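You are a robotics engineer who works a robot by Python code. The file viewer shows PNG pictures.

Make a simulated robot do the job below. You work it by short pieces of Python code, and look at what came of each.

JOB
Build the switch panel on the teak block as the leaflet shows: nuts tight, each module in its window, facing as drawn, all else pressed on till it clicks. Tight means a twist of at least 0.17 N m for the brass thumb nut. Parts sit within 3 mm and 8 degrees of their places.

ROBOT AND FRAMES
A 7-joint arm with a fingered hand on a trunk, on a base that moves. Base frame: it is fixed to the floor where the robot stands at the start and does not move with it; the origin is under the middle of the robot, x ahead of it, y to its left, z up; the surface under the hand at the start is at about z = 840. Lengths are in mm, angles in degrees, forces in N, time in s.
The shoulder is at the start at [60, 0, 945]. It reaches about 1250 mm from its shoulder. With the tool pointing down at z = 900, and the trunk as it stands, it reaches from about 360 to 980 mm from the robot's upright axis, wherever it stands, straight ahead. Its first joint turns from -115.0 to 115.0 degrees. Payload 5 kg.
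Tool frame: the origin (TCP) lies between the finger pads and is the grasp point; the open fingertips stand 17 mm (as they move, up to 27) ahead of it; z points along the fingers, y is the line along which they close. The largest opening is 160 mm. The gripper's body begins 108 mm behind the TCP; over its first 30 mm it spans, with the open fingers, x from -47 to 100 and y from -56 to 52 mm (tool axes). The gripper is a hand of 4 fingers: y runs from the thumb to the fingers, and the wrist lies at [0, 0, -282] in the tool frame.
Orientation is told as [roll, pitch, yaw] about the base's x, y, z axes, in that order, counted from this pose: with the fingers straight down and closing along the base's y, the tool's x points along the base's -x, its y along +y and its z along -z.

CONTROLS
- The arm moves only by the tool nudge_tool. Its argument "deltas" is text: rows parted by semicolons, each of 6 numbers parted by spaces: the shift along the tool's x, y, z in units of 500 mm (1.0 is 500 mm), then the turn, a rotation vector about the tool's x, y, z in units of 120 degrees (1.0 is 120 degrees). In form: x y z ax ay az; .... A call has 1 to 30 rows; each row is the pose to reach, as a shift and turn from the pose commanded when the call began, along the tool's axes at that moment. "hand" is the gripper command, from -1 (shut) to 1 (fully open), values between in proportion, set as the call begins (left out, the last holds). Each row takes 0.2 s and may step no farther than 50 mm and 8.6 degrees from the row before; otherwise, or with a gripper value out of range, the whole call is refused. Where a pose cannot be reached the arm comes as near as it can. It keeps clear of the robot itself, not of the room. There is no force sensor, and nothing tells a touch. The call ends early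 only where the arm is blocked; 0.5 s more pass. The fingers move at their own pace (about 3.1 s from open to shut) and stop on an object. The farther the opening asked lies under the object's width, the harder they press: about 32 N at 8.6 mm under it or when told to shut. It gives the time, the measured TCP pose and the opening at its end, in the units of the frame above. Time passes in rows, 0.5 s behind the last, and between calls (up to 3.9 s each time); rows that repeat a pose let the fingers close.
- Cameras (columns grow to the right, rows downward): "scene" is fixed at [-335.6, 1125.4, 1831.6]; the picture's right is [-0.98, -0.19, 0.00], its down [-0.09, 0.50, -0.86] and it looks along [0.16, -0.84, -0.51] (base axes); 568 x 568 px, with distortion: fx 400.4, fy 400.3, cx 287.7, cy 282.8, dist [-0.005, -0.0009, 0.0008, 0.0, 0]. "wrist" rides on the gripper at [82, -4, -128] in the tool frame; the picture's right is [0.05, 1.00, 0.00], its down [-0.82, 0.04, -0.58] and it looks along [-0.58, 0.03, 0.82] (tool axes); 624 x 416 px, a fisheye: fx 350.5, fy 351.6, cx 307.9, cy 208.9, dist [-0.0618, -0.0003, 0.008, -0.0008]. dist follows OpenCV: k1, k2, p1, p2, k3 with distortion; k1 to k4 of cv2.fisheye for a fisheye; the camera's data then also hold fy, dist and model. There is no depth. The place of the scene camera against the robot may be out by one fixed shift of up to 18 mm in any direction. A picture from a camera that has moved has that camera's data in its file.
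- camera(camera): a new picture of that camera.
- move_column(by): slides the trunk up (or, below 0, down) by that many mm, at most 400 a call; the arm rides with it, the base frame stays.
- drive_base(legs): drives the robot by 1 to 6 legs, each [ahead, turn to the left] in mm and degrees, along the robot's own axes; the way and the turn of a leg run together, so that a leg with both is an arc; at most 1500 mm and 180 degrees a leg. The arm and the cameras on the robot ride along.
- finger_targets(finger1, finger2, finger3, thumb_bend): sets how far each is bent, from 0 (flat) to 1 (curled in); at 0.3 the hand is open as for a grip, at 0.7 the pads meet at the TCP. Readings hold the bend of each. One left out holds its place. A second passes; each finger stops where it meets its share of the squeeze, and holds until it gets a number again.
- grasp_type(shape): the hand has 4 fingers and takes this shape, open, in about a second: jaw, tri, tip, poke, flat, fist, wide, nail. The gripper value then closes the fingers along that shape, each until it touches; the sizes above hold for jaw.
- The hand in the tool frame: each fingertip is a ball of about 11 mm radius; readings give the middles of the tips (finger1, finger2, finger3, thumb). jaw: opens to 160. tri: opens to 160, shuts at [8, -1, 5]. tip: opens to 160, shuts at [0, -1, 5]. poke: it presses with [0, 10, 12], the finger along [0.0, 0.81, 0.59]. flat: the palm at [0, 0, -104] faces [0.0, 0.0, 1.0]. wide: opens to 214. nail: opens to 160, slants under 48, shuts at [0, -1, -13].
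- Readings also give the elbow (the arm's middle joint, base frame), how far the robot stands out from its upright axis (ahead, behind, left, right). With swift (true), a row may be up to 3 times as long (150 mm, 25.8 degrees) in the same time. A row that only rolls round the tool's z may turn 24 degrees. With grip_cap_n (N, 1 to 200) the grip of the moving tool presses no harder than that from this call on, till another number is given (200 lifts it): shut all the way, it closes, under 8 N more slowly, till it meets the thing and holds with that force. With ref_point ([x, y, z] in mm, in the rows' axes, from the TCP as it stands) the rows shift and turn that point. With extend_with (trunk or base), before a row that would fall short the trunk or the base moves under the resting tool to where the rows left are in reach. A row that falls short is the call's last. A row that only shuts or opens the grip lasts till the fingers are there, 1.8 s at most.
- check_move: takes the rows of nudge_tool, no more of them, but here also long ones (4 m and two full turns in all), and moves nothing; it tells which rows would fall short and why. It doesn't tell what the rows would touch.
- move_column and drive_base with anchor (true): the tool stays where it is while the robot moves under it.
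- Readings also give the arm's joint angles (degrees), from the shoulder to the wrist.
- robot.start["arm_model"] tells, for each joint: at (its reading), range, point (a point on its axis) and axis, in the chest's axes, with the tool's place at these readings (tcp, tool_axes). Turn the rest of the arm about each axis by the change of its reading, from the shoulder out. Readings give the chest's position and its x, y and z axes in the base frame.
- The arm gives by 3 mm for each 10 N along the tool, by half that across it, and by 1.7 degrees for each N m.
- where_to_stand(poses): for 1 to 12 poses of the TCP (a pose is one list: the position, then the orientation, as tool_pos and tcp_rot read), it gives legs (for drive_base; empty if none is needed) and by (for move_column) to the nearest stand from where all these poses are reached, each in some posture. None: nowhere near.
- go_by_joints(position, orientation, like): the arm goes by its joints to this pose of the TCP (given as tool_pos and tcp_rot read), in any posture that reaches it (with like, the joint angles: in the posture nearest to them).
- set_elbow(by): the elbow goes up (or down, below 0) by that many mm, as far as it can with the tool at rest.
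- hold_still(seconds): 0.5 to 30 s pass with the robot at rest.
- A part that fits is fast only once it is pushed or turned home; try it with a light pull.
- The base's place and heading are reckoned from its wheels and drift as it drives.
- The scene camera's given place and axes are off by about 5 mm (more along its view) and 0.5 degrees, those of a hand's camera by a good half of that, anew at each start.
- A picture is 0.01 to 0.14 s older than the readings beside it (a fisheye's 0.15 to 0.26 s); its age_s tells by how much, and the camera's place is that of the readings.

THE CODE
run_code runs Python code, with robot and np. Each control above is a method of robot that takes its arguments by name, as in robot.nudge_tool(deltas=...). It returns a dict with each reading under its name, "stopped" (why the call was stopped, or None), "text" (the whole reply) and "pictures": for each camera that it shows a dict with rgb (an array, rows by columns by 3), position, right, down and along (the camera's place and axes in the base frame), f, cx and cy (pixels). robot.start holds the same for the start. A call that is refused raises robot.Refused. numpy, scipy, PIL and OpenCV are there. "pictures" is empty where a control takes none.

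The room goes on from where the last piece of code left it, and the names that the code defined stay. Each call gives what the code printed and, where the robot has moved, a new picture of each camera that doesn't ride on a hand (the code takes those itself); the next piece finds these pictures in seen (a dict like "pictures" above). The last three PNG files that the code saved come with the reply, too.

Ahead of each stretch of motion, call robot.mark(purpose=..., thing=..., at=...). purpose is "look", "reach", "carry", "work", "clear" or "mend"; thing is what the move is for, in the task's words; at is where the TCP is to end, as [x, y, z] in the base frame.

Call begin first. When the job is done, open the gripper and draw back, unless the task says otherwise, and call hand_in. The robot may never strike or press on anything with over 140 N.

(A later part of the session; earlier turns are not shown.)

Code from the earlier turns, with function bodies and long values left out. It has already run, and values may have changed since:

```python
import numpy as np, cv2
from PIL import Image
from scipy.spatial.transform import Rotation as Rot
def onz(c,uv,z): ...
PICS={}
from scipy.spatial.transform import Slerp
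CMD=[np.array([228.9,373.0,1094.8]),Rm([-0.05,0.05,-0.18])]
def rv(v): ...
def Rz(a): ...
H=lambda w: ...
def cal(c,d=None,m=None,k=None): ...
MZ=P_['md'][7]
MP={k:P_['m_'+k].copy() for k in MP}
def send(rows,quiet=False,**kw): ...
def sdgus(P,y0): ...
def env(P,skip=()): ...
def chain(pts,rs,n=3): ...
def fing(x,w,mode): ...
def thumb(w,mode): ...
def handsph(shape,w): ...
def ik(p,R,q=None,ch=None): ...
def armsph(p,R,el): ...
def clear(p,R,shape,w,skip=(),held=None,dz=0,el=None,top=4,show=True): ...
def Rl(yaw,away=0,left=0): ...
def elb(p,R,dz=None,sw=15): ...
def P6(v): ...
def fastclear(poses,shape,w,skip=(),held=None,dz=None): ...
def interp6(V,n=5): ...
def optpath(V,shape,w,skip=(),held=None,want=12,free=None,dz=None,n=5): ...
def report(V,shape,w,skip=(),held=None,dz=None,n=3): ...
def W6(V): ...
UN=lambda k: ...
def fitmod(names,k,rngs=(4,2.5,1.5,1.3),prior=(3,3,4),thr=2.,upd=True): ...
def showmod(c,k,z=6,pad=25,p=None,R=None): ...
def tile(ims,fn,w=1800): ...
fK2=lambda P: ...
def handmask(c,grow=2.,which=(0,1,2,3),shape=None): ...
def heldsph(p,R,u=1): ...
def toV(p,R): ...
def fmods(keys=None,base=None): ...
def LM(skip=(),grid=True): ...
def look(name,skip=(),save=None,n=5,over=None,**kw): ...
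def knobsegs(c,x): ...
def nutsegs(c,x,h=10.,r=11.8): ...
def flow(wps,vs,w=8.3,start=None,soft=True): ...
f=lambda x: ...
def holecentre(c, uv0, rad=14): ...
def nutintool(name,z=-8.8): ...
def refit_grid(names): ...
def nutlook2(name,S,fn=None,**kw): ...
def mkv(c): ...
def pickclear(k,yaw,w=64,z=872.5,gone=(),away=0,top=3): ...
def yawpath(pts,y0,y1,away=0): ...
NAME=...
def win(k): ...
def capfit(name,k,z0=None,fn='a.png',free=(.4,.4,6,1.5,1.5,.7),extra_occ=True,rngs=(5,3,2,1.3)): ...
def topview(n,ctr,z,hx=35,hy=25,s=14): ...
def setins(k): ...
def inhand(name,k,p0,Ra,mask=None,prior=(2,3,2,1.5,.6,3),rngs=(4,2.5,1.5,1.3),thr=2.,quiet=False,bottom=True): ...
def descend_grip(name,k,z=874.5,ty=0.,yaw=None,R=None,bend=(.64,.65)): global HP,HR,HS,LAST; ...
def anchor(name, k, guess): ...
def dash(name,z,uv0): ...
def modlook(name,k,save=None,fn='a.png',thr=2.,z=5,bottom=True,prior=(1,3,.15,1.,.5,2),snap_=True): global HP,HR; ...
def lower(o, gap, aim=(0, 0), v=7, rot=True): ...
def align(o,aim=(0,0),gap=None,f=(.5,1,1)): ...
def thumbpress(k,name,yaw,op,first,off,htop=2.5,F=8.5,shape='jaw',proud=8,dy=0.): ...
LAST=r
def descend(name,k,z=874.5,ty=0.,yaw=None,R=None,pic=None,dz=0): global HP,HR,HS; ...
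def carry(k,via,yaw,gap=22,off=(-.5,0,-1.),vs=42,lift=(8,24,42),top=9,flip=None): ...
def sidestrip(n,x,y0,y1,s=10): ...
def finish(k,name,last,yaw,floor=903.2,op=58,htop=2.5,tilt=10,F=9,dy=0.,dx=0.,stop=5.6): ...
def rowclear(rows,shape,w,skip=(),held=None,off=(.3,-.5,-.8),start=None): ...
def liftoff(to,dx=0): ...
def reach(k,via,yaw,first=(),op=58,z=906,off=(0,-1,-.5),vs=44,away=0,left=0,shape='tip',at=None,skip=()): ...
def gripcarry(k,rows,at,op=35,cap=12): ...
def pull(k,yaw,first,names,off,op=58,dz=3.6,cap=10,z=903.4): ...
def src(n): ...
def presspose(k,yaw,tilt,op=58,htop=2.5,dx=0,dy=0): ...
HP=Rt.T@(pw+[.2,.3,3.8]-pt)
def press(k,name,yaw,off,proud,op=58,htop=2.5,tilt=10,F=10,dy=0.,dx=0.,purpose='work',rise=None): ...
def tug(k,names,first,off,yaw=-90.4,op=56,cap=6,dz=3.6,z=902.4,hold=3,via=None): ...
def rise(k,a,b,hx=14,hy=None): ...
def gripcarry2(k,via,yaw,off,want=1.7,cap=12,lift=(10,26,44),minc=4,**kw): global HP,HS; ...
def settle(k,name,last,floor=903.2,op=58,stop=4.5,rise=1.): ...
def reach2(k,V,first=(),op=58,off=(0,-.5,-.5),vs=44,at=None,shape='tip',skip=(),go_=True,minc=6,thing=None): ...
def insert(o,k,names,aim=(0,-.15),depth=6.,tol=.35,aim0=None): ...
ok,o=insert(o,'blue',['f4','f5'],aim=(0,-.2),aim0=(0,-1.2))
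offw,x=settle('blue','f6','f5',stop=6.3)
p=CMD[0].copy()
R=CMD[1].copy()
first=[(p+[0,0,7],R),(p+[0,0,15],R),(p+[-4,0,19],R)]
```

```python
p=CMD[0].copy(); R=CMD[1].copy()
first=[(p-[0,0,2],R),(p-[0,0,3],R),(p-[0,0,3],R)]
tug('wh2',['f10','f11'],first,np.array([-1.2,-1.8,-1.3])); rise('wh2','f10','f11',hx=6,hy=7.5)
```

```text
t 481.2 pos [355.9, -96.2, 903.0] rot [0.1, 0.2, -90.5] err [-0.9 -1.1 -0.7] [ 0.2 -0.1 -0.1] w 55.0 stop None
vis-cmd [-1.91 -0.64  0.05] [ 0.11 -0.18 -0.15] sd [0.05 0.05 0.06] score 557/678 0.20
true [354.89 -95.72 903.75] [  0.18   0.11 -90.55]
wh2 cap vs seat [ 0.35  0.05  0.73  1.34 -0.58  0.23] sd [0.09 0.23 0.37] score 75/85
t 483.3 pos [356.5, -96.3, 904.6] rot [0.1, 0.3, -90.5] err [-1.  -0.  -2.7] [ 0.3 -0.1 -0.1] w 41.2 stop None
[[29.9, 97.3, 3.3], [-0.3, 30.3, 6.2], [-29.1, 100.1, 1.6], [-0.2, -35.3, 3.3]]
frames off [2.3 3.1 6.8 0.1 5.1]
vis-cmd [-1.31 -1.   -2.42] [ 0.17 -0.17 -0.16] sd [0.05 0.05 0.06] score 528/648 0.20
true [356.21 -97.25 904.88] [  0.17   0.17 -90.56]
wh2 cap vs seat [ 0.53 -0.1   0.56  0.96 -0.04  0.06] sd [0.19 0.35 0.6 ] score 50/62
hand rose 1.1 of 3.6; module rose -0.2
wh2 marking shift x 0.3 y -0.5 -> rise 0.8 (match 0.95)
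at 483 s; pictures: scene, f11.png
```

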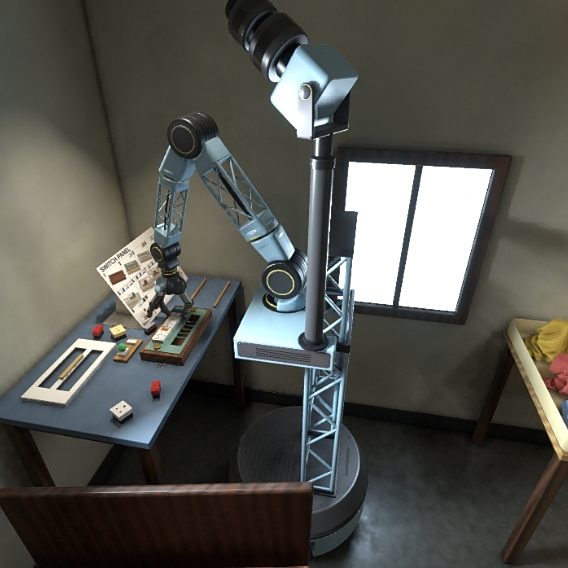

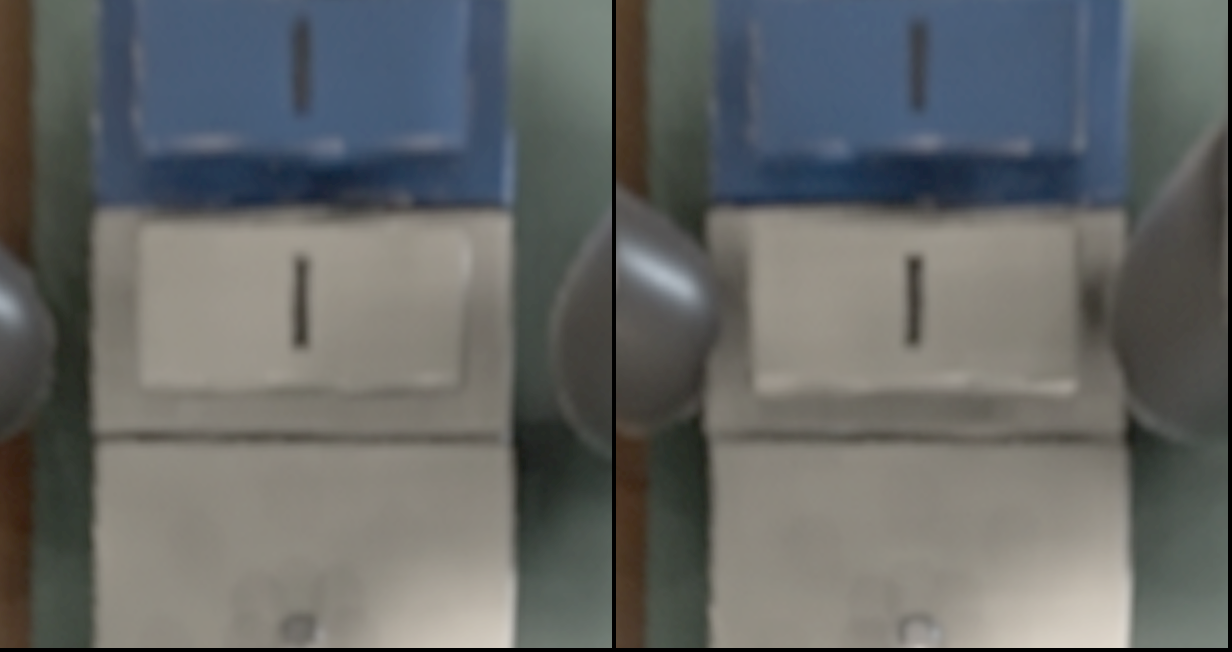

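```python
print(np.round(fing(0,46,'jaw'),1)); print(np.round(thumb(46,'jaw'),1))
for k in('sock','redA','black','yel'):
    pw,Rw=win(k); print(k,pw)
    for yaw in(90,-90):
        for w in(44,52,58):
            out=[]
            for z in(917,914,911,908):
                R=Rl(yaw); p=np.r_[pw[:2],z]-R@[0,1.1,0]; o=clear(p,R,'tip',w,skip=('table',),el=elb(p,R),show=False)[0]; out.append('%d: %.1f %s/%s'%(z,o[0],o[1],o[2]))
            print('  yaw',yaw,'w',w,' | '.join(out))
```

```text
[[   0.    32.  -112.    14. ]
 [   0.    40.   -97.5   13.5]
 [   0.    48.   -83.    13. ]
 [   0.    56.   -68.5   12.5]
 [   0.    64.   -54.    12. ]
 [   0.    60.5  -44.3   12. ]
 [   0.    57.1  -34.6   12. ]
 [   0.    53.6  -25.    12. ]
 [   0.    50.1  -15.3   12. ]
 [   0.    45.9   -9.6   11.9]
 [   0.    41.6   -3.9   11.8]
 [   0.    37.3    1.8   11.6]
 [   0.    33.     7.5   11.5]]
[[   0.   -32.  -115.    15. ]
 [   0.   -40.1 -100.    14.8]
 [   0.   -48.2  -85.    14.5]
 [   0.   -56.3  -70.    14.2]
 [   0.   -64.4  -55.    14. ]
 [   0.   -58.9  -46.2   14. ]
 [   0.   -53.3  -37.5   14. ]
 [   0.   -47.7  -28.8   14. ]
 [   0.   -42.1  -20.    14. ]
 [   0.   -40.6  -13.6   13.8]
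 [   0.   -39.1   -7.2   13.5]
 [   0.   -37.5   -0.9   13.2]
 [   0.   -36.     5.5   13. ]]
sock [288.03  44.33 897.44]
  yaw 90 w 44 917: 1.6 th/i_wh3 | 914: -0.6 th/i_wh3 | 911: -2.5 th/i_wh3 | 908: -3.7 th/i_wh3
  yaw 90 w 52 917: -0.4 th/i_wh3 | 914: -3.1 th/i_wh3 | 911: -5.6 th/i_wh3 | 908: -7.4 th/i_wh3
  yaw 90 w 58 917: -1.3 th/i_wh3 | 914: -4.2 th/i_wh3 | 911: -7.1 th/i_wh3 | 908: -9.8 th/i_wh3
  yaw -90 w 44 917: 5.6 f2/i_wh3 | 914: 4.1 f2/i_wh3 | 911: 1.8 f2/i_wh3 | 908: -0.0 f2/i_wh3
  yaw -90 w 52 917: 2.4 f2/i_wh3 | 914: 0.6 f2/i_wh3 | 911: -0.8 f2/i_wh3 | 908: -2.9 f2/i_wh3
  yaw -90 w 58 917: 0.4 f2/i_wh3 | 914: -1.8 f2/i_wh3 | 911: -3.5 f2/i_wh3 | 908: -4.5 f2/i_wh3
redA [287.79   5.93 897.44]
  yaw 90 w 44 917: 1.6 th/i_org | 914: -0.6 th/i_org | 911: -2.5 th/i_org | 908: -3.7 th/i_org
  yaw 90 w 52 917: -0.4 th/i_org | 914: -3.1 th/i_org | 911: -5.6 th/i_org | 908: -7.4 th/i_org
  yaw 90 w 58 917: -1.3 th/i_org | 914: -4.2 th/i_org | 911: -7.1 th/i_org | 908: -9.8 th/i_org
  yaw -90 w 44 917: 5.6 f2/i_org | 914: 4.1 f2/i_org | 911: 1.8 f2/i_org | 908: -0.0 f2/i_org
  yaw -90 w 52 917: 2.4 f2/i_org | 914: 0.6 f2/i_org | 911: -0.8 f2/i_org | 908: -2.9 f2/i_org
  yaw -90 w 58 917: 0.4 f2/i_org | 914: -1.8 f2/i_org | 911: -3.5 f2/i_org | 908: -4.5 f2/i_org
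black [287.64 -19.67 897.44]
  yaw 90 w 44 917: 1.6 th/i_wh1 | 914: -0.6 th/i_wh1 | 911: -2.5 th/i_wh1 | 908: -3.7 th/i_wh1
  yaw 90 w 52 917: -0.4 th/i_wh1 | 914: -3.1 th/i_wh1 | 911: -5.6 th/i_wh1 | 908: -7.4 th/i_wh1
  yaw 90 w 58 917: -1.3 th/i_wh1 | 914: -4.2 th/i_wh1 | 911: -7.1 th/i_wh1 | 908: -9.8 th/i_wh1
  yaw -90 w 44 917: 5.6 f2/i_wh1 | 914: 4.1 f2/i_wh1 | 911: 1.8 f2/i_wh1 | 908: -0.0 f2/i_wh1
  yaw -90 w 52 917: 2.4 f2/i_wh1 | 914: 0.6 f2/i_wh1 | 911: -0.8 f2/i_wh1 | 908: -2.9 f2/i_wh1
  yaw -90 w 58 917: 0.4 f2/i_wh1 | 914: -1.8 f2/i_wh1 | 911: -3.5 f2/i_wh1 | 908: -4.5 f2/i_wh1
yel [ 287.09 -109.27  897.44]
  yaw 90 w 44 917: 1.6 th/i_wh2 | 914: -0.6 th/i_wh2 | 911: -2.5 th/i_wh2 | 908: -3.7 th/i_wh2
  yaw 90 w 52 917: -0.4 th/i_wh2 | 914: -3.1 th/i_wh2 | 911: -5.6 th/i_wh2 | 908: -7.4 th/i_wh2
  yaw 90 w 58 917: -1.3 th/i_wh2 | 914: -4.2 th/i_wh2 | 911: -7.1 th/i_wh2 | 908: -9.8 th/i_wh2
  yaw -90 w 44 917: 5.6 f2/i_wh2 | 914: 4.1 f2/i_wh2 | 911: 1.8 f2/i_wh2 | 908: -0.0 f2/i_wh2
  yaw -90 w 52 917: 2.4 f2/i_wh2 | 914: 0.6 f2/i_wh2 | 911: -0.8 f2/i_wh2 | 908: -2.9 f2/i_wh2
  yaw -90 w 58 917: 0.4 f2/i_wh2 | 914: -1.8 f2/i_wh2 | 911: -3.5 f2/i_wh2 | 908: -4.5 f2/i_wh2
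at 483 s; pictures: none, as the robot has not moved
```

```python
p=CMD[0].copy(); R=CMD[1].copy()
first=[(p-[0,0,2],R),(p-[0,0,2],R),(p+[0,1,10],R),(p+[-2,12,26],R)]
V=[(335,20,945,-108,0,0),(300,150,940,-132,0,0),(274,255,922,-152,0,0),(268.1,280.6,906,-156.2,0,0)]
r=reach2('redA',V,first,off=(-.5,1,-1.))
c=look('h1',skip=('redA',),save='a.png'); fitmod(['h1'],'redA')
```

```text
rows 11 least clearance 15.8 ('f2', 'redA') at [268. 281. 906.]
t 486.7 pos [268.6, 279.1, 905.6] rot [0.2, -0.3, -156.2] err [ 0.  -0.5 -1.4] [-0.3  0.2  0. ] w 56.9 stop None
frames off [2.7 2.5 7.3 1.9 0.1]
vis-cmd [ 0.69  0.16 -0.43] [-0.28  0.14 -0.23] sd [0.13 0.12 0.24] score 252/318 0.19
true [269.29 279.76 906.57] [   0.2    -0.24 -156.43]
n,med|r| [(15, 0.23)]
redA [269.43 282.06 -63.27] [0.14 0.19 0.43]
at 487 s; pictures: scene, a.png
```

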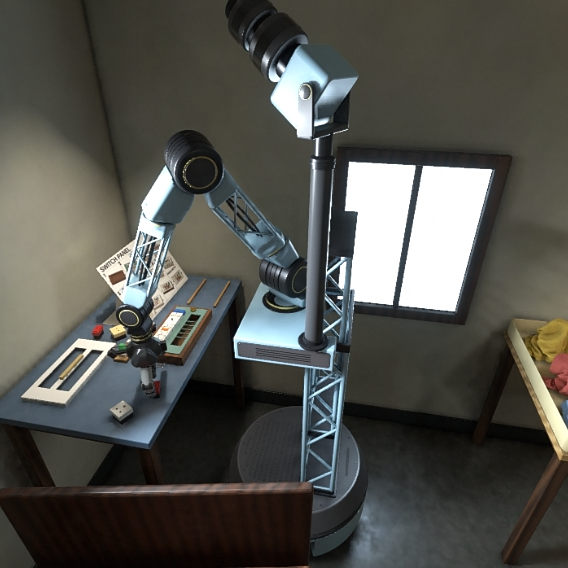

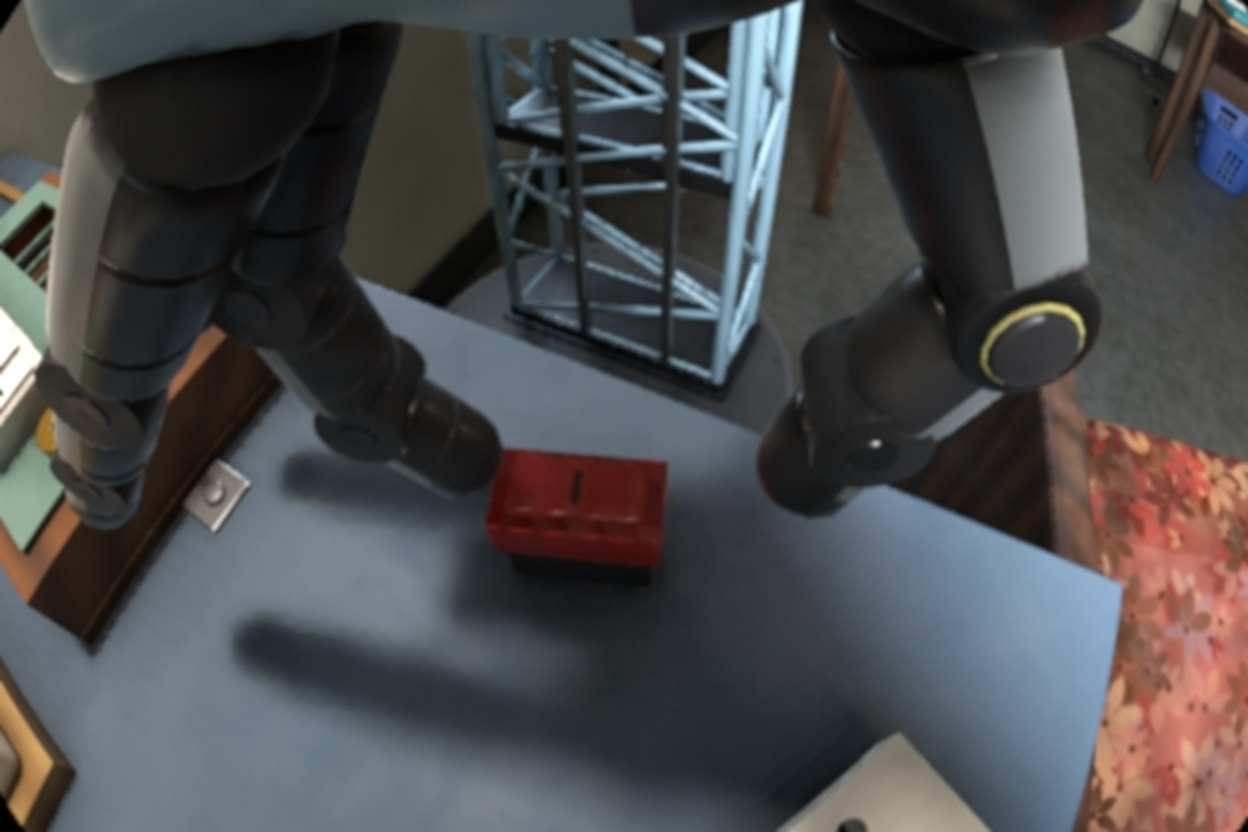

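```python
c=cal(PICS['h1']); g=onz(c,np.array([[335.,170.5]]),MZ+1)[0]; print(g)
MP['redA']=np.array([g[0],g[1],-66.]); fitmod(['h1'],'redA',rngs=(5,3,2,1.5,1.3))
ims=[]
for n in ('m10','m24','d1','d2','e5','h1'):
    i=topview(n,np.r_[268.1,280.6,0],MZ,hx=45,hy=45,s=6).copy(); cv2.putText(i,n,(5,20),0,.7,(255,0,255),2); cv2.circle(i,(270,270),4,(0,255,255),1); ims.append(i)
tile(ims,'a.png',w=1700)
```

```text
[271.01 264.14 874.67]
n,med|r| [(139, 0.29)]
redA [271.76 264.42 -68.44] [0.05 0.05 0.17]
at 487 s; pictures: a.png
```

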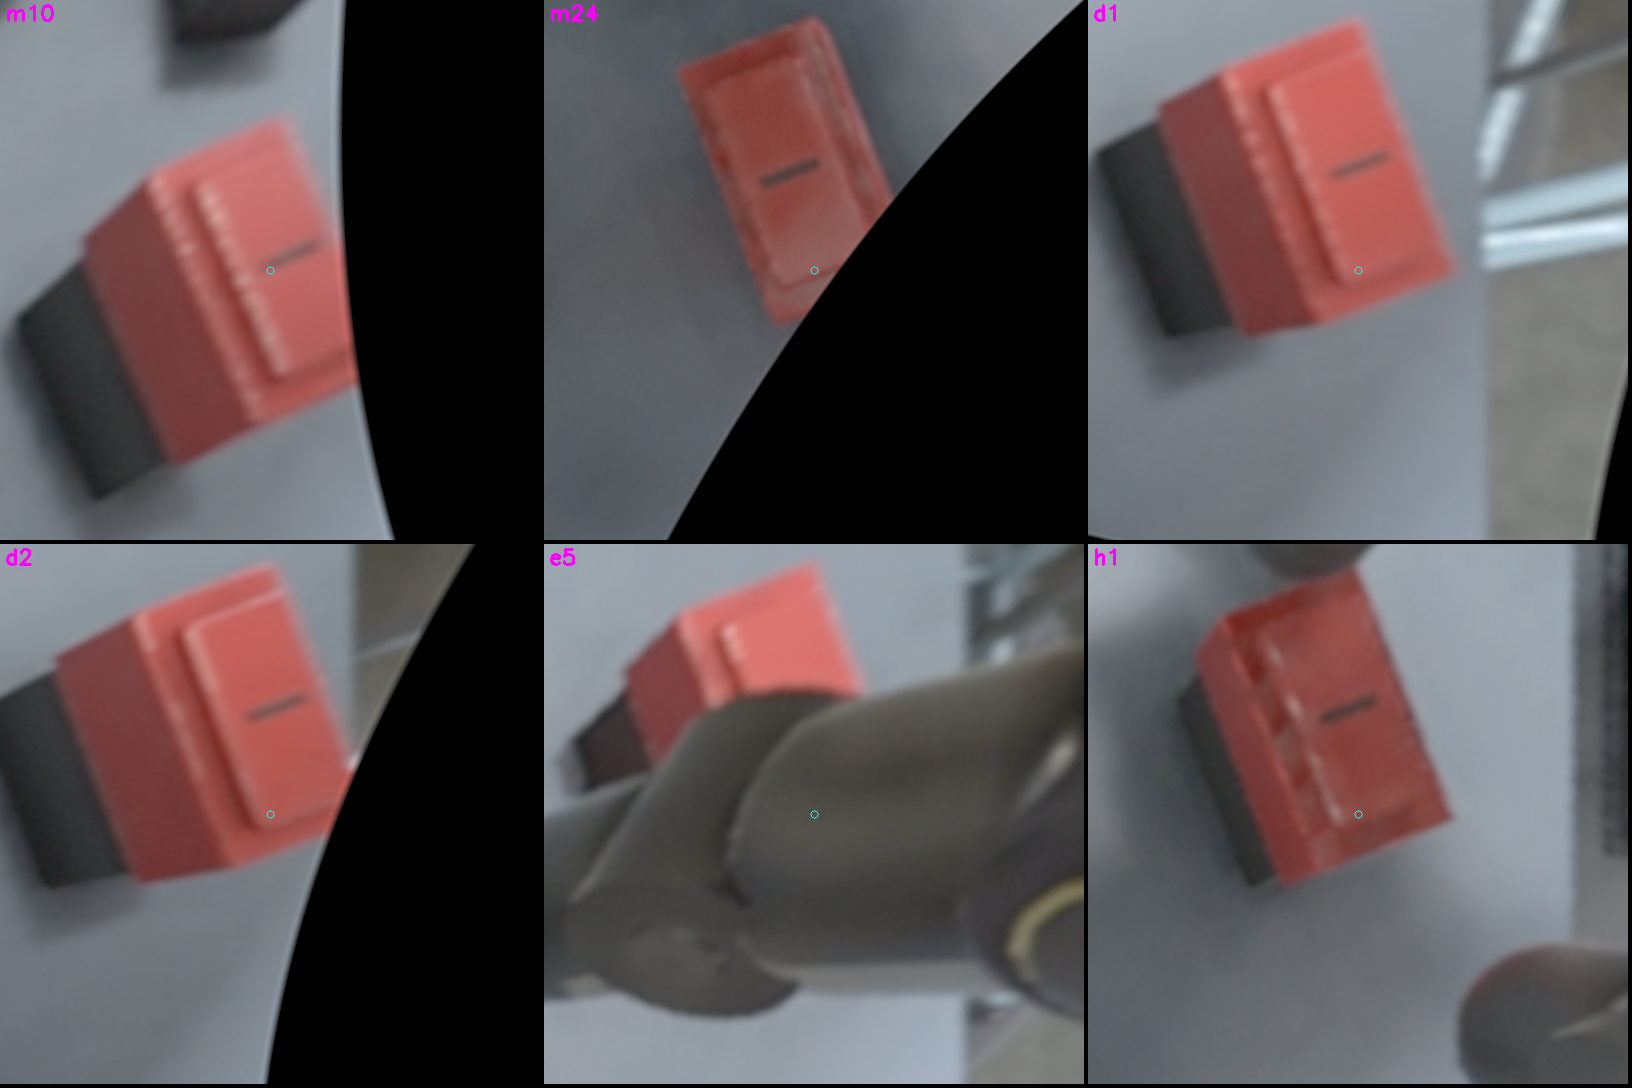

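```python
r=descend('h1','redA',z=876.2,pic='h2',R=Rl(MP['redA'][2]-90))
viaR=[(274,225,936),(282,130,950),(286,50,951)]
rows,cl,at=carry('redA',viaR,-90,off=(-1.2,-.7,.1),lift=(10,26,44)); print(at)
```

```text
t 488.1 pos [272.0, 262.6, 875.0] rot [0.0, 0.3, -158.5] err [ 0.9 -1.7 -1.6] [ 0.1 -0.3 -0.1] w 56.9 stop None
frames off [3.8 4.1 0.1 2.1 2.1]
vis-cmd [ 1.33  1.18 -0.29] [ 0.24 -0.2  -0.15] sd [0.09 0.07 0.14] score 275/368 0.31
true [272.4  265.43 876.34] [  -0.15    0.27 -158.59]
n,med|r| [(132, 0.41)]
redA [271.63 264.48 -69.04] [0.04 0.05 0.16]
in tool before closing [-1.07  0.61  2.67]
rows 13 least clearance 20.9 ('held', 'block') at [289.   7. 941.]
[288, 8, 905]
at 488 s; pictures: scene
```

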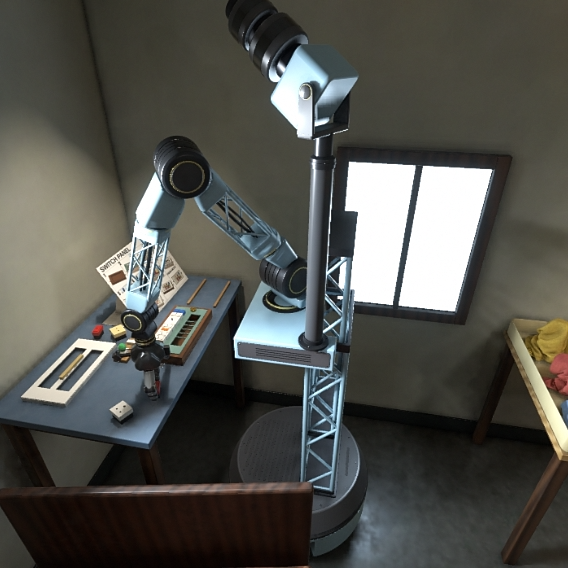

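```python
r=gripcarry2('redA',viaR,-90,off=(-1.2,-.9,.1),want=2.7,gap=13)
o=modlook('h3','redA',save='b.png',prior=(1,3,.8,2.,.6,3),fn='a.png')
```

```text
rows 13 least clearance 11.9 ('held', 'block') at [289.   7. 932.]
t 492.3 pos [288.1, 7.2, 931.4] rot [-0.3, 0.3, -90.1] err [-0.3 -0.7 -1. ] [ 0.   0.2 -0.2] w 41.5 stop None
[[29.3, 94.8, 5.0], [-0.1, 31.7, 5.5], [-29.6, 95.3, 4.5], [0.4, -33.1, 4.0]] [-8.6, 22.3, -8.5, 141.2, 11.8, 17.5, -10.5]
frames off [5.8 2.3 8.4 1.  1.1 2.3]
in hand redA [-1.45  1.44  2.87] moved [-0.37  0.83  0.2   0.84  1.34  0.26] sd [0.14 0.06 0.2  0.24 0.26 0.22] score 123/144
vis-cmd [-0.38 -1.01  0.45] [ 0.16  0.24 -0.16] sd [0.06 0.07 0.11] score 779/1000 0.27
top-win [ 1.64 -0.48 32.52] bottom-win xy [0.98 0.44] bottom over grid 13.2 angles [ 1.5   1.08 -0.42]
at 492 s; pictures: scene, b.png, a.png
```

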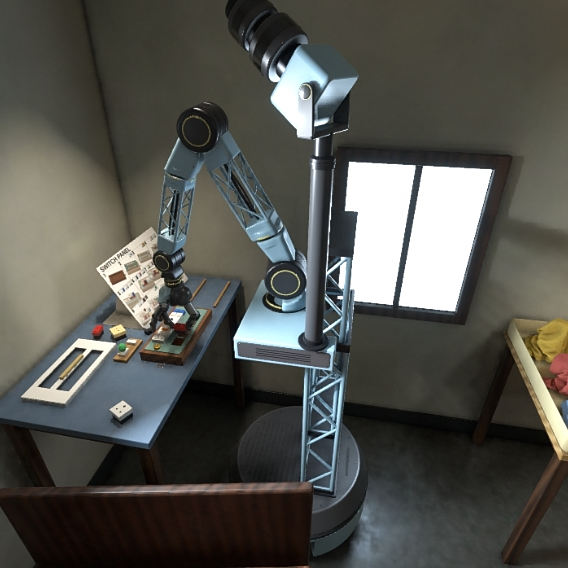

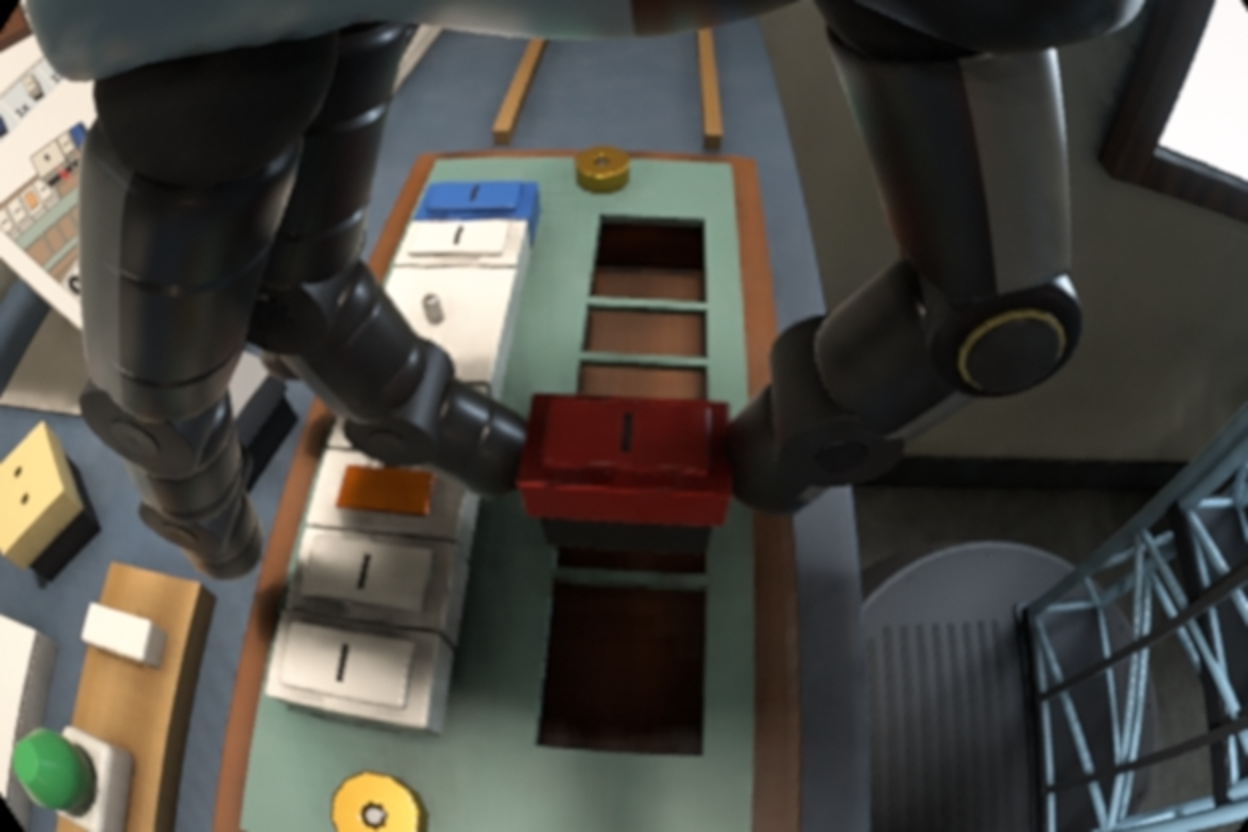

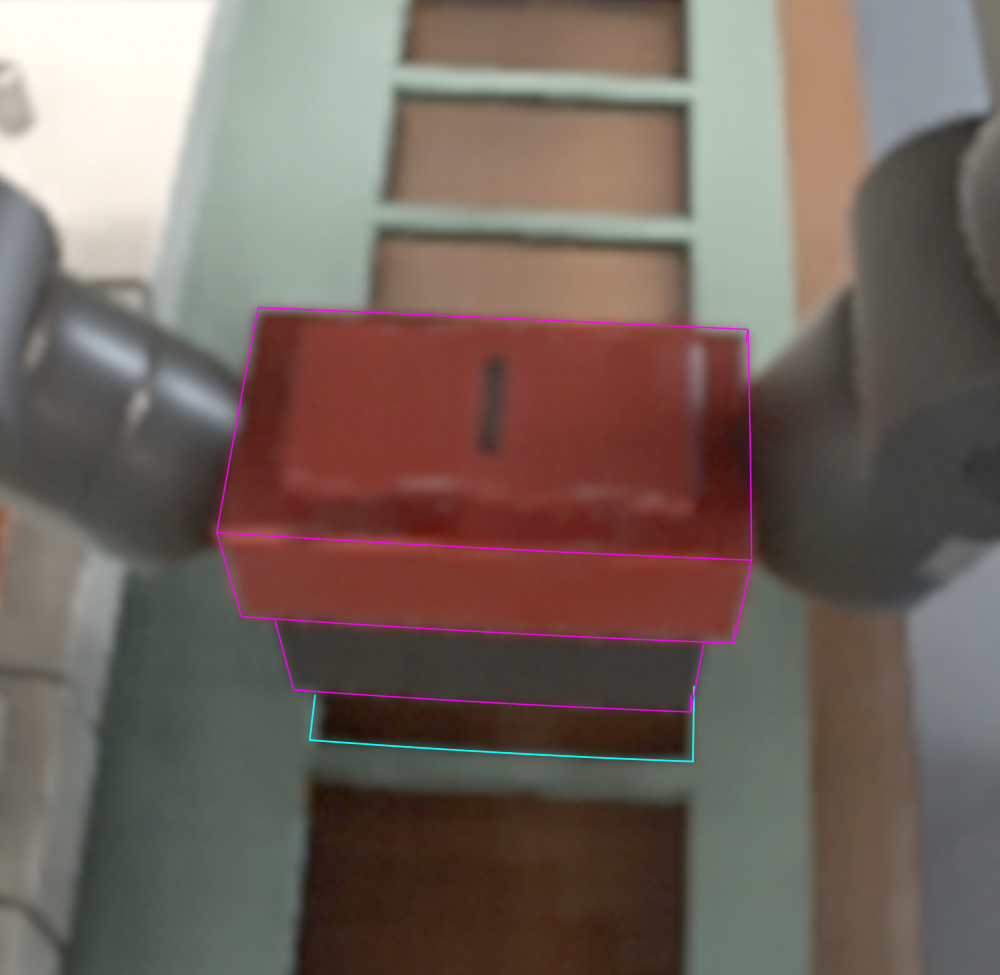

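```python
ok,o=insert(o,'redA',['h4','h5'],aim=(0,-.1),depth=5.3)
pt,Rt=PICS['h5']['true']; clear(pt,Rt,'tipc',44,skip=('table',),el=elb(pt,Rt),top=4); print(LAST['fingertips'])
```

```text
t 493.3 pos [285.6, 7.2, 921.7] rot [0.9, -0.5, -89.7] err [-1.3 -0.6 -0.3] [-0.  -0.3 -0.2] w 41.5 stop None
frames off [3.  2.9 5.1 7.2 2.6 8.2]
in hand redA [-1.47  1.47  2.88] moved [-0.03  0.02  0.01 -0.09  0.01 -0.13] sd [0.1  0.06 0.12 0.37 0.3  0.25] score 91/104
vis-cmd [-0.78 -0.18  0.72] [ 0.05 -0.13 -0.2 ] sd [0.05 0.07 0.1 ] score 783/996 0.25
top-win [-0.16  0.23 22.47] bottom-win xy [-0.08  0.63] bottom over grid 3.1 angles [ 0.65 -0.13  0.09]
t 494.9 pos [286.6, 5.1, 913.1] rot [0.9, -0.4, -89.6] err [-0.4 -2.  -0.5] [ 0.1 -0.3 -0. ] w 41.5 stop None
frames off [0.9 0.6 8.1 1.  2.4 4.5]
in hand redA [-1.39  1.63  2.74] moved [ 0.08  0.16 -0.14 -0.15  0.04  0.07] sd [0.15 0.07 0.22 0.52 0.48 0.31] score 80/99
vis-cmd [-1.48 -1.12 -0.69] [ 0.05 -0.18 -0.11] sd [0.05 0.07 0.1 ] score 736/984 0.29
top-win [-0.63 -1.34 12.81] bottom-win xy [-0.43 -0.93] bottom over grid -6.6 angles [ 0.68 -0.33  0.05]
entered True hand went down 9.8 of 8.4 slip [ 0.08  0.16 -0.14]
[285.   6. 913.] [  1.  -0. -90.] f1/i_wh4 -2 f3/i_wh1 -2 f1/i_wh3 1 f3/i_dim 4 el [ 129.  118. 1618.]
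[[29.3, 94.8, 5.0], [-0.1, 31.7, 5.5], [-29.6, 95.3, 4.5], [0.4, -33.1, 4.0]]
at 495 s; pictures: scene, a.png, b.png
```

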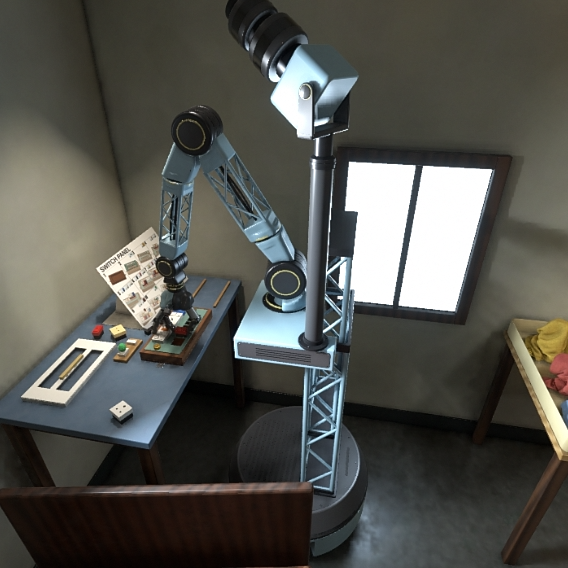

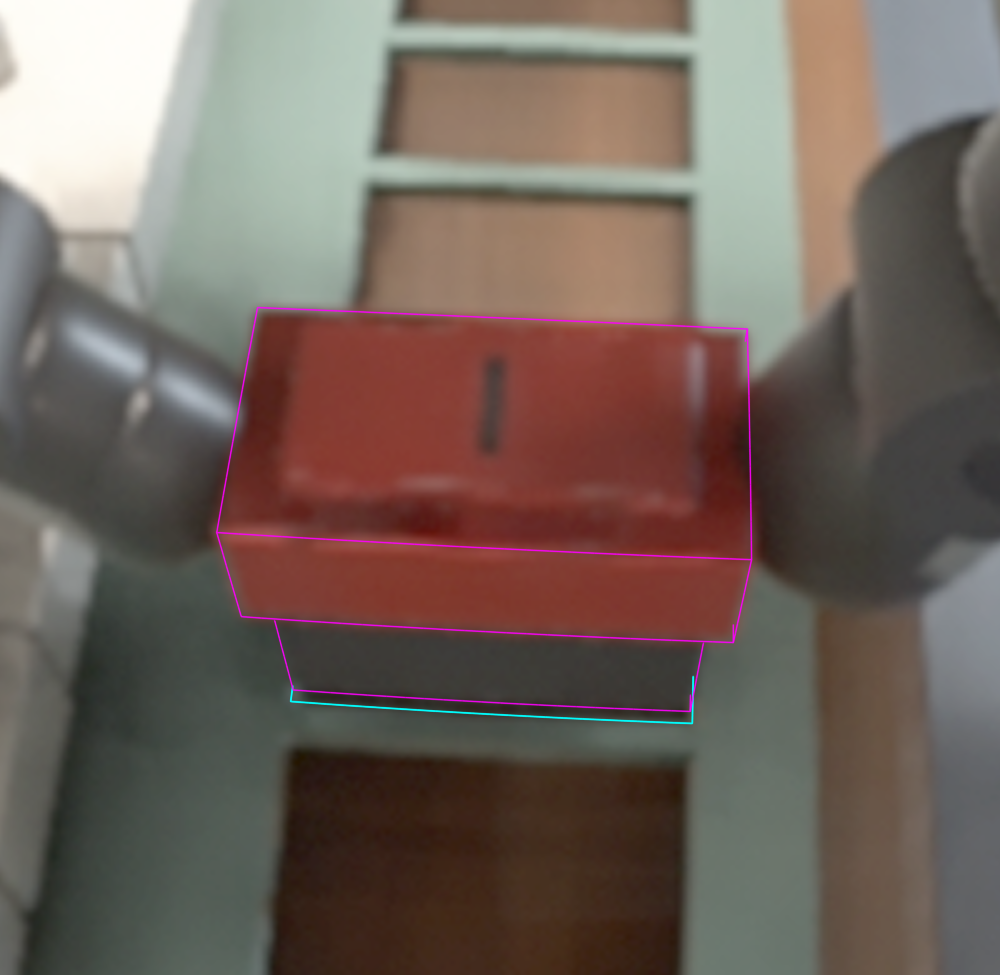

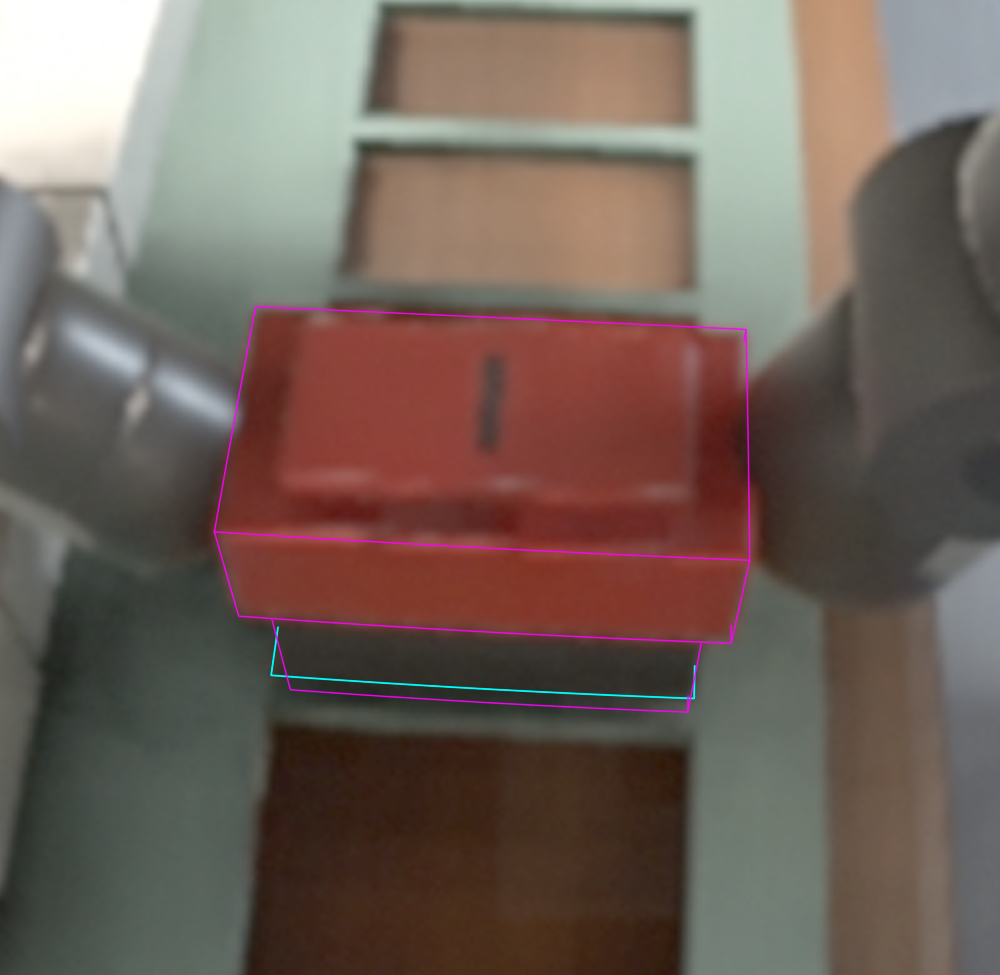

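```python
def letdrop(k,name,op=53,rise=3.,d=(0,0)):
    pw,Rw=win(k); p=CMD[0].copy(); R=CMD[1].copy(); r=send([(p+[d[0],d[1],.8],R),(p+[d[0],d[1],rise],R)],hand=H(op)); c=look(name,skip=(k,)); x=capfit(name,k,fn=None)
    Image.fromarray(topview(name,pw+[10,8,0],pw[2],hx=46,hy=44,s=8)).save('b.png')
    return PICS[name]['true'][0]-CMD[0],x
offw,x=letdrop('redA','h6',d=(0,.6)); print(offw)
```

```text
t 495.8 pos [286.1, 6.5, 916.3] rot [0.9, -0.4, -89.7] err [-0.9 -1.2 -0.3] [ 0.1 -0.3 -0.1] w 47.4 stop None
frames off [6.8 0.6 0.3 1.5 6. ]
vis-cmd [-1.61 -0.67 -1.36] [ 0.05 -0.14 -0.16] sd [0.05 0.06 0.09] score 807/1075 0.29
true [285.37   7.04 915.29] [  0.75  -0.43 -89.72]
redA cap vs seat [ 0.02  0.    0.59 -3.74  0.02 -0.07] sd [0.31 0.35 0.69] score 45/54
[-1.61 -0.67 -1.36]
at 496 s; pictures: scene, b.png
```

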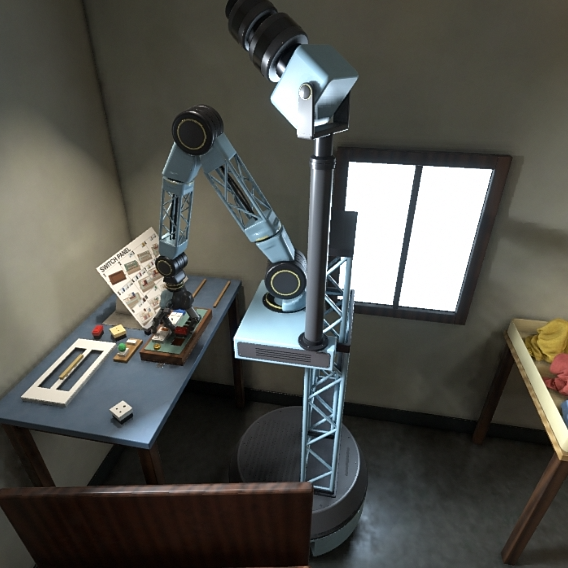

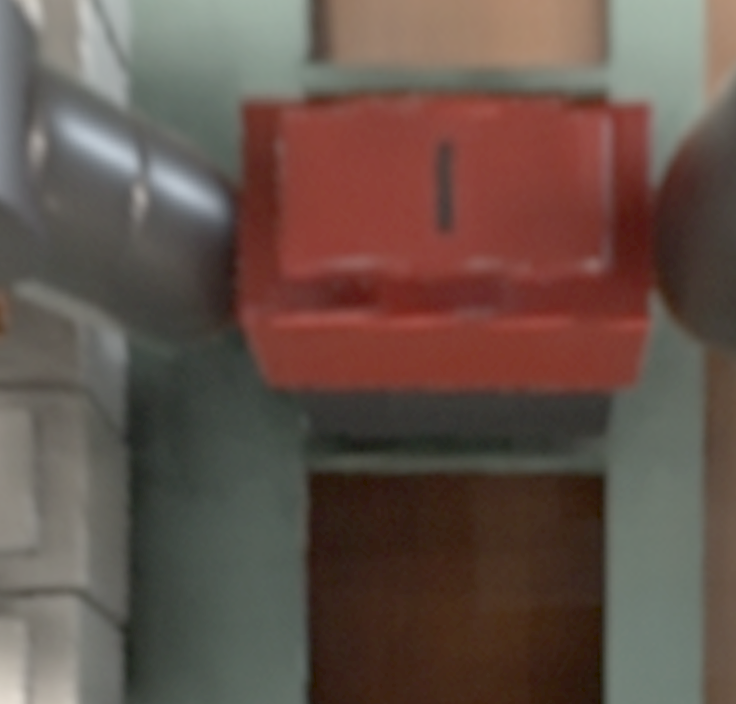

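```python
c=look('h7',skip=('redA',)); print(PICS['h7']['gripper_width'],PICS['h7']['fingertips'])
for z0 in(6,9,12,14): x=capfit('h7','redA',z0=z0,fn=None)
pw,Rw=win('redA'); Image.fromarray(topview('h7',pw+[10,8,0],pw[2],hx=46,hy=44,s=8)).save('b.png')
```

```text
frames off [3.1 2.4 1.9 0.1 5.1]
vis-cmd [-1.62 -0.68 -1.37] [ 0.05 -0.15 -0.16] sd [0.05 0.06 0.09] score 805/1068 0.29
true [285.36   7.03 915.27] [  0.75  -0.43 -89.72]
47.4 [[29.3, 94.8, 5.0], [0.0, 33.7, 6.2], [-29.6, 95.3, 4.5], [0.6, -36.4, 4.5]]
redA cap vs seat [-0.36 -0.17  5.56 -0.2  -0.04  0.02] sd [0.17 0.33 0.66] score 12/15
redA cap vs seat [-0.43 -0.16  8.11 -0.21  0.23  0.02] sd [0.16 0.31 0.62] score 15/19
redA cap vs seat [-0.5  -0.08 13.18 -0.53 -0.12 -0.15] sd [0.11 0.24 0.4 ] score 56/66
redA cap vs seat [-0.5  -0.25 14.98  1.06  0.21 -0.25] sd [0.11 0.21 0.36] score 93/115
at 496 s; pictures: b.png
```

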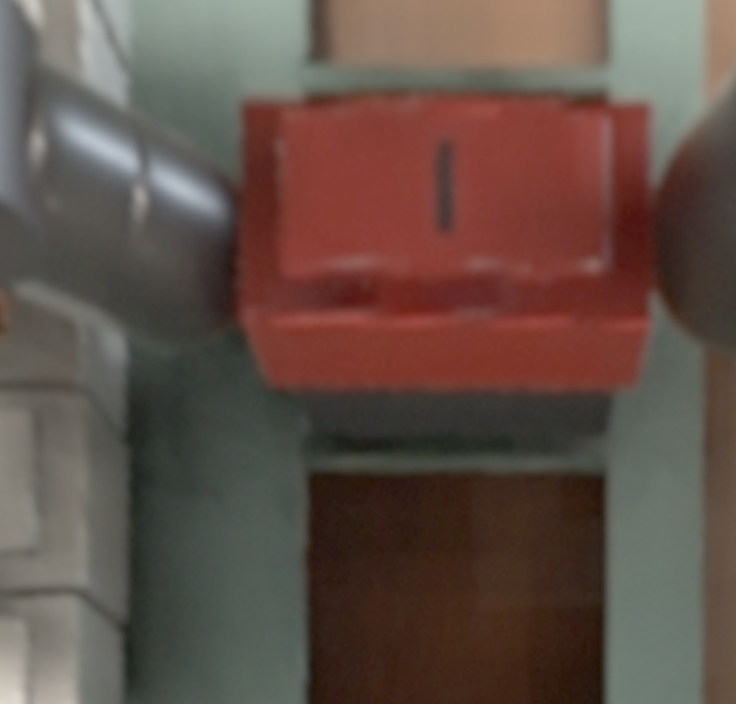

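```python
p=CMD[0].copy(); R=CMD[1].copy(); r=send([(p,R)],hand=H(54)); print(r['fingertips'])
c=look('h8',skip=('redA',))
for z0 in(0,3,6,9,12,15): x=capfit('h8','redA',z0=z0,fn=None)
Image.fromarray(topview('h8',pw+[10,8,0],pw[2],hx=46,hy=44,s=8)).save('b.png')
```

```text
t 496.5 pos [286.2, 6.6, 916.4] rot [0.9, -0.4, -89.7] err [-0.8 -1.1 -0.2] [ 0.1 -0.3 -0.1] w 53.5 stop None
[[30.5, 120.8, -12.5], [0.0, 36.9, 5.9], [-30.1, 122.6, -12.1], [0.3, -39.2, 3.8]]
frames off [1.  1.1 0.3 2.3 4.1]
vis-cmd [-1.34 -0.9  -1.14] [ 0.04 -0.16 -0.14] sd [0.05 0.06 0.09] score 843/1126 0.31
true [285.64   6.8  915.51] [  0.77  -0.44 -89.7 ]
redA cap vs seat [ 0.16  0.06 -0.2   0.25 -0.55 -0.19] sd [0.26 0.37 0.7 ] score 33/38
redA cap vs seat [-0.07  0.02  2.98 -0.04  0.01  0.06] sd [0.21 0.35 0.82] score 18/22
redA cap vs seat [-0.33 -0.03  8.09 -0.35  0.6  -0.1 ] sd [0.15 0.34 0.64] score 17/22
redA cap vs seat [-0.42  0.05  8.77  0.15 -0.48 -0.17] sd [0.14 0.36 0.64] score 19/30
redA cap vs seat [-0.49 -0.56 12.84 -1.53  0.28 -0.07] sd [0.09 0.21 0.36] score 75/93
redA cap vs seat [-0.55 -0.82 14.11  1.82  0.   -0.54] sd [0.1  0.2  0.35] score 98/121
at 496 s; pictures: scene, b.png
```

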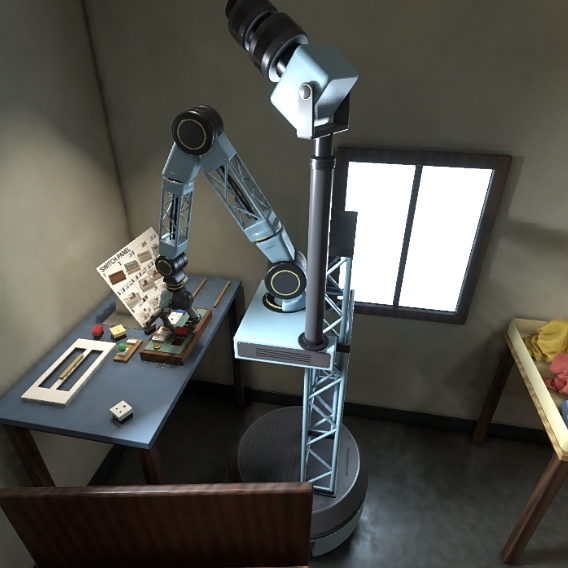

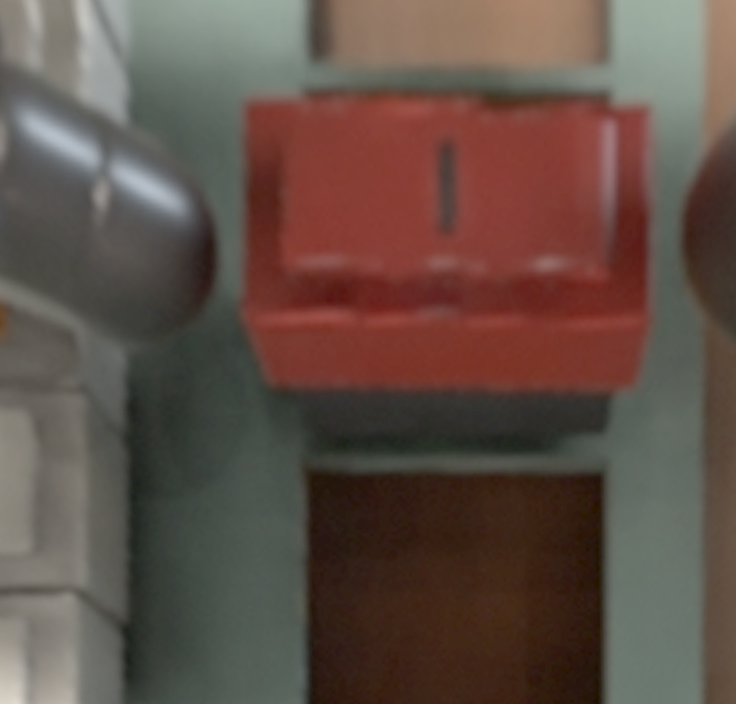

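```python
def press(k,name,yaw,off,proud,op=58,htop=2.5,tilt=10,F=11,dy=0.,dx=0.,purpose='work',pre=()):
    p=CMD[0].copy(); R=CMD[1].copy(); pw,Rw=win(k); Rp=Rl(yaw)@rv([-tilt,0,0])
    if (Rp@[0,1,0])[2]<0: Rp=Rl(yaw)@rv([tilt,0,0])
    th=np.array([0,-(op/2+12.5),4]); tq=pw+[dx,dy,htop+16.1]-off; q=tq-Rp@th
    robot.mark(purpose=purpose,thing=NAME[k],at=[round(float(v)) for v in q+off])
    t0=p+R@th; zt=tq[2]+proud+6; sl_=Slerp([0,1],Rot.from_matrix([R,Rp])); at=lambda t,u:(t-sl_(u).as_matrix()@th,sl_(u).as_matrix())
    mix=lambda u,z:np.r_[t0[:2]*(1-u)+tq[:2]*u,z]
    rows=list(pre)+[at(mix(0,(t0[2]+zt)/2+2),.1),at(mix(.08,zt+1),.35),at(mix(.6,zt+1),.75),at(mix(.97,zt),1),at(mix(1,zt-2),1)]
    rows+=[(q+[0,0,z],Rp) for z in list(np.linspace(proud,-F+1.5,int(np.ceil((proud+F-1.5)/4.5))+1))+[-F,-F]]
    clear(q+off-[0,0,3],Rp,'tip',op,skip=('block',),el=elb(q,Rp),top=3)
    r=send(rows,hand=H(op)); c=look(name,skip=(k,)); pt,Rt=PICS[name]['true']
    print('force ~%.0f N'%((pt[2]-CMD[0][2]-off[2])/.3),'thumb-seat',pt+Rt@np.array(r['fingertips'][3])-pw-[dx,dy,htop+16.1]); x=capfit(name,k,fn=None); setins(k)
    Image.fromarray(topview(name,pw+[20,8,0],pw[2],hx=56,hy=48,s=8)).save('c.png'); return q,Rp
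q,Rp=press('redA','h9',-90,np.array([-1.3,-.7,-.7]),14.3,op=54,tilt=8,dx=-.5,dy=-.3)
```

```text
[326.   6. 923.] [  8.   0. -90.] f2/i_org 9 f2/i_wh4 13 f2/i_wh1 13 el [ 121.  117. 1623.]
t 499.8 pos [324.8, 6.1, 925.7] rot [6.3, 0.3, -90.2] err [-2.4 -0.2 10.5] [ 0.3  1.7 -0.2] w 53.0 stop None
frames off [3.4 8.5 1.4 0.1 8.2]
vis-cmd [-2.8  -0.34  8.78] [ 0.2   1.58 -0.23] sd [0.04 0.06 0.08] score 979/1309 0.30
true [324.35   5.99 923.98] [  6.42   0.2  -90.23]
force ~32 N thumb-seat [0.89 0.44 0.24]
redA cap vs seat [-0.41 -0.27  0.74  1.55 -0.84 -0.4 ] sd [0.1  0.26 0.55] score 79/103
at 500 s; pictures: scene, c.png
```

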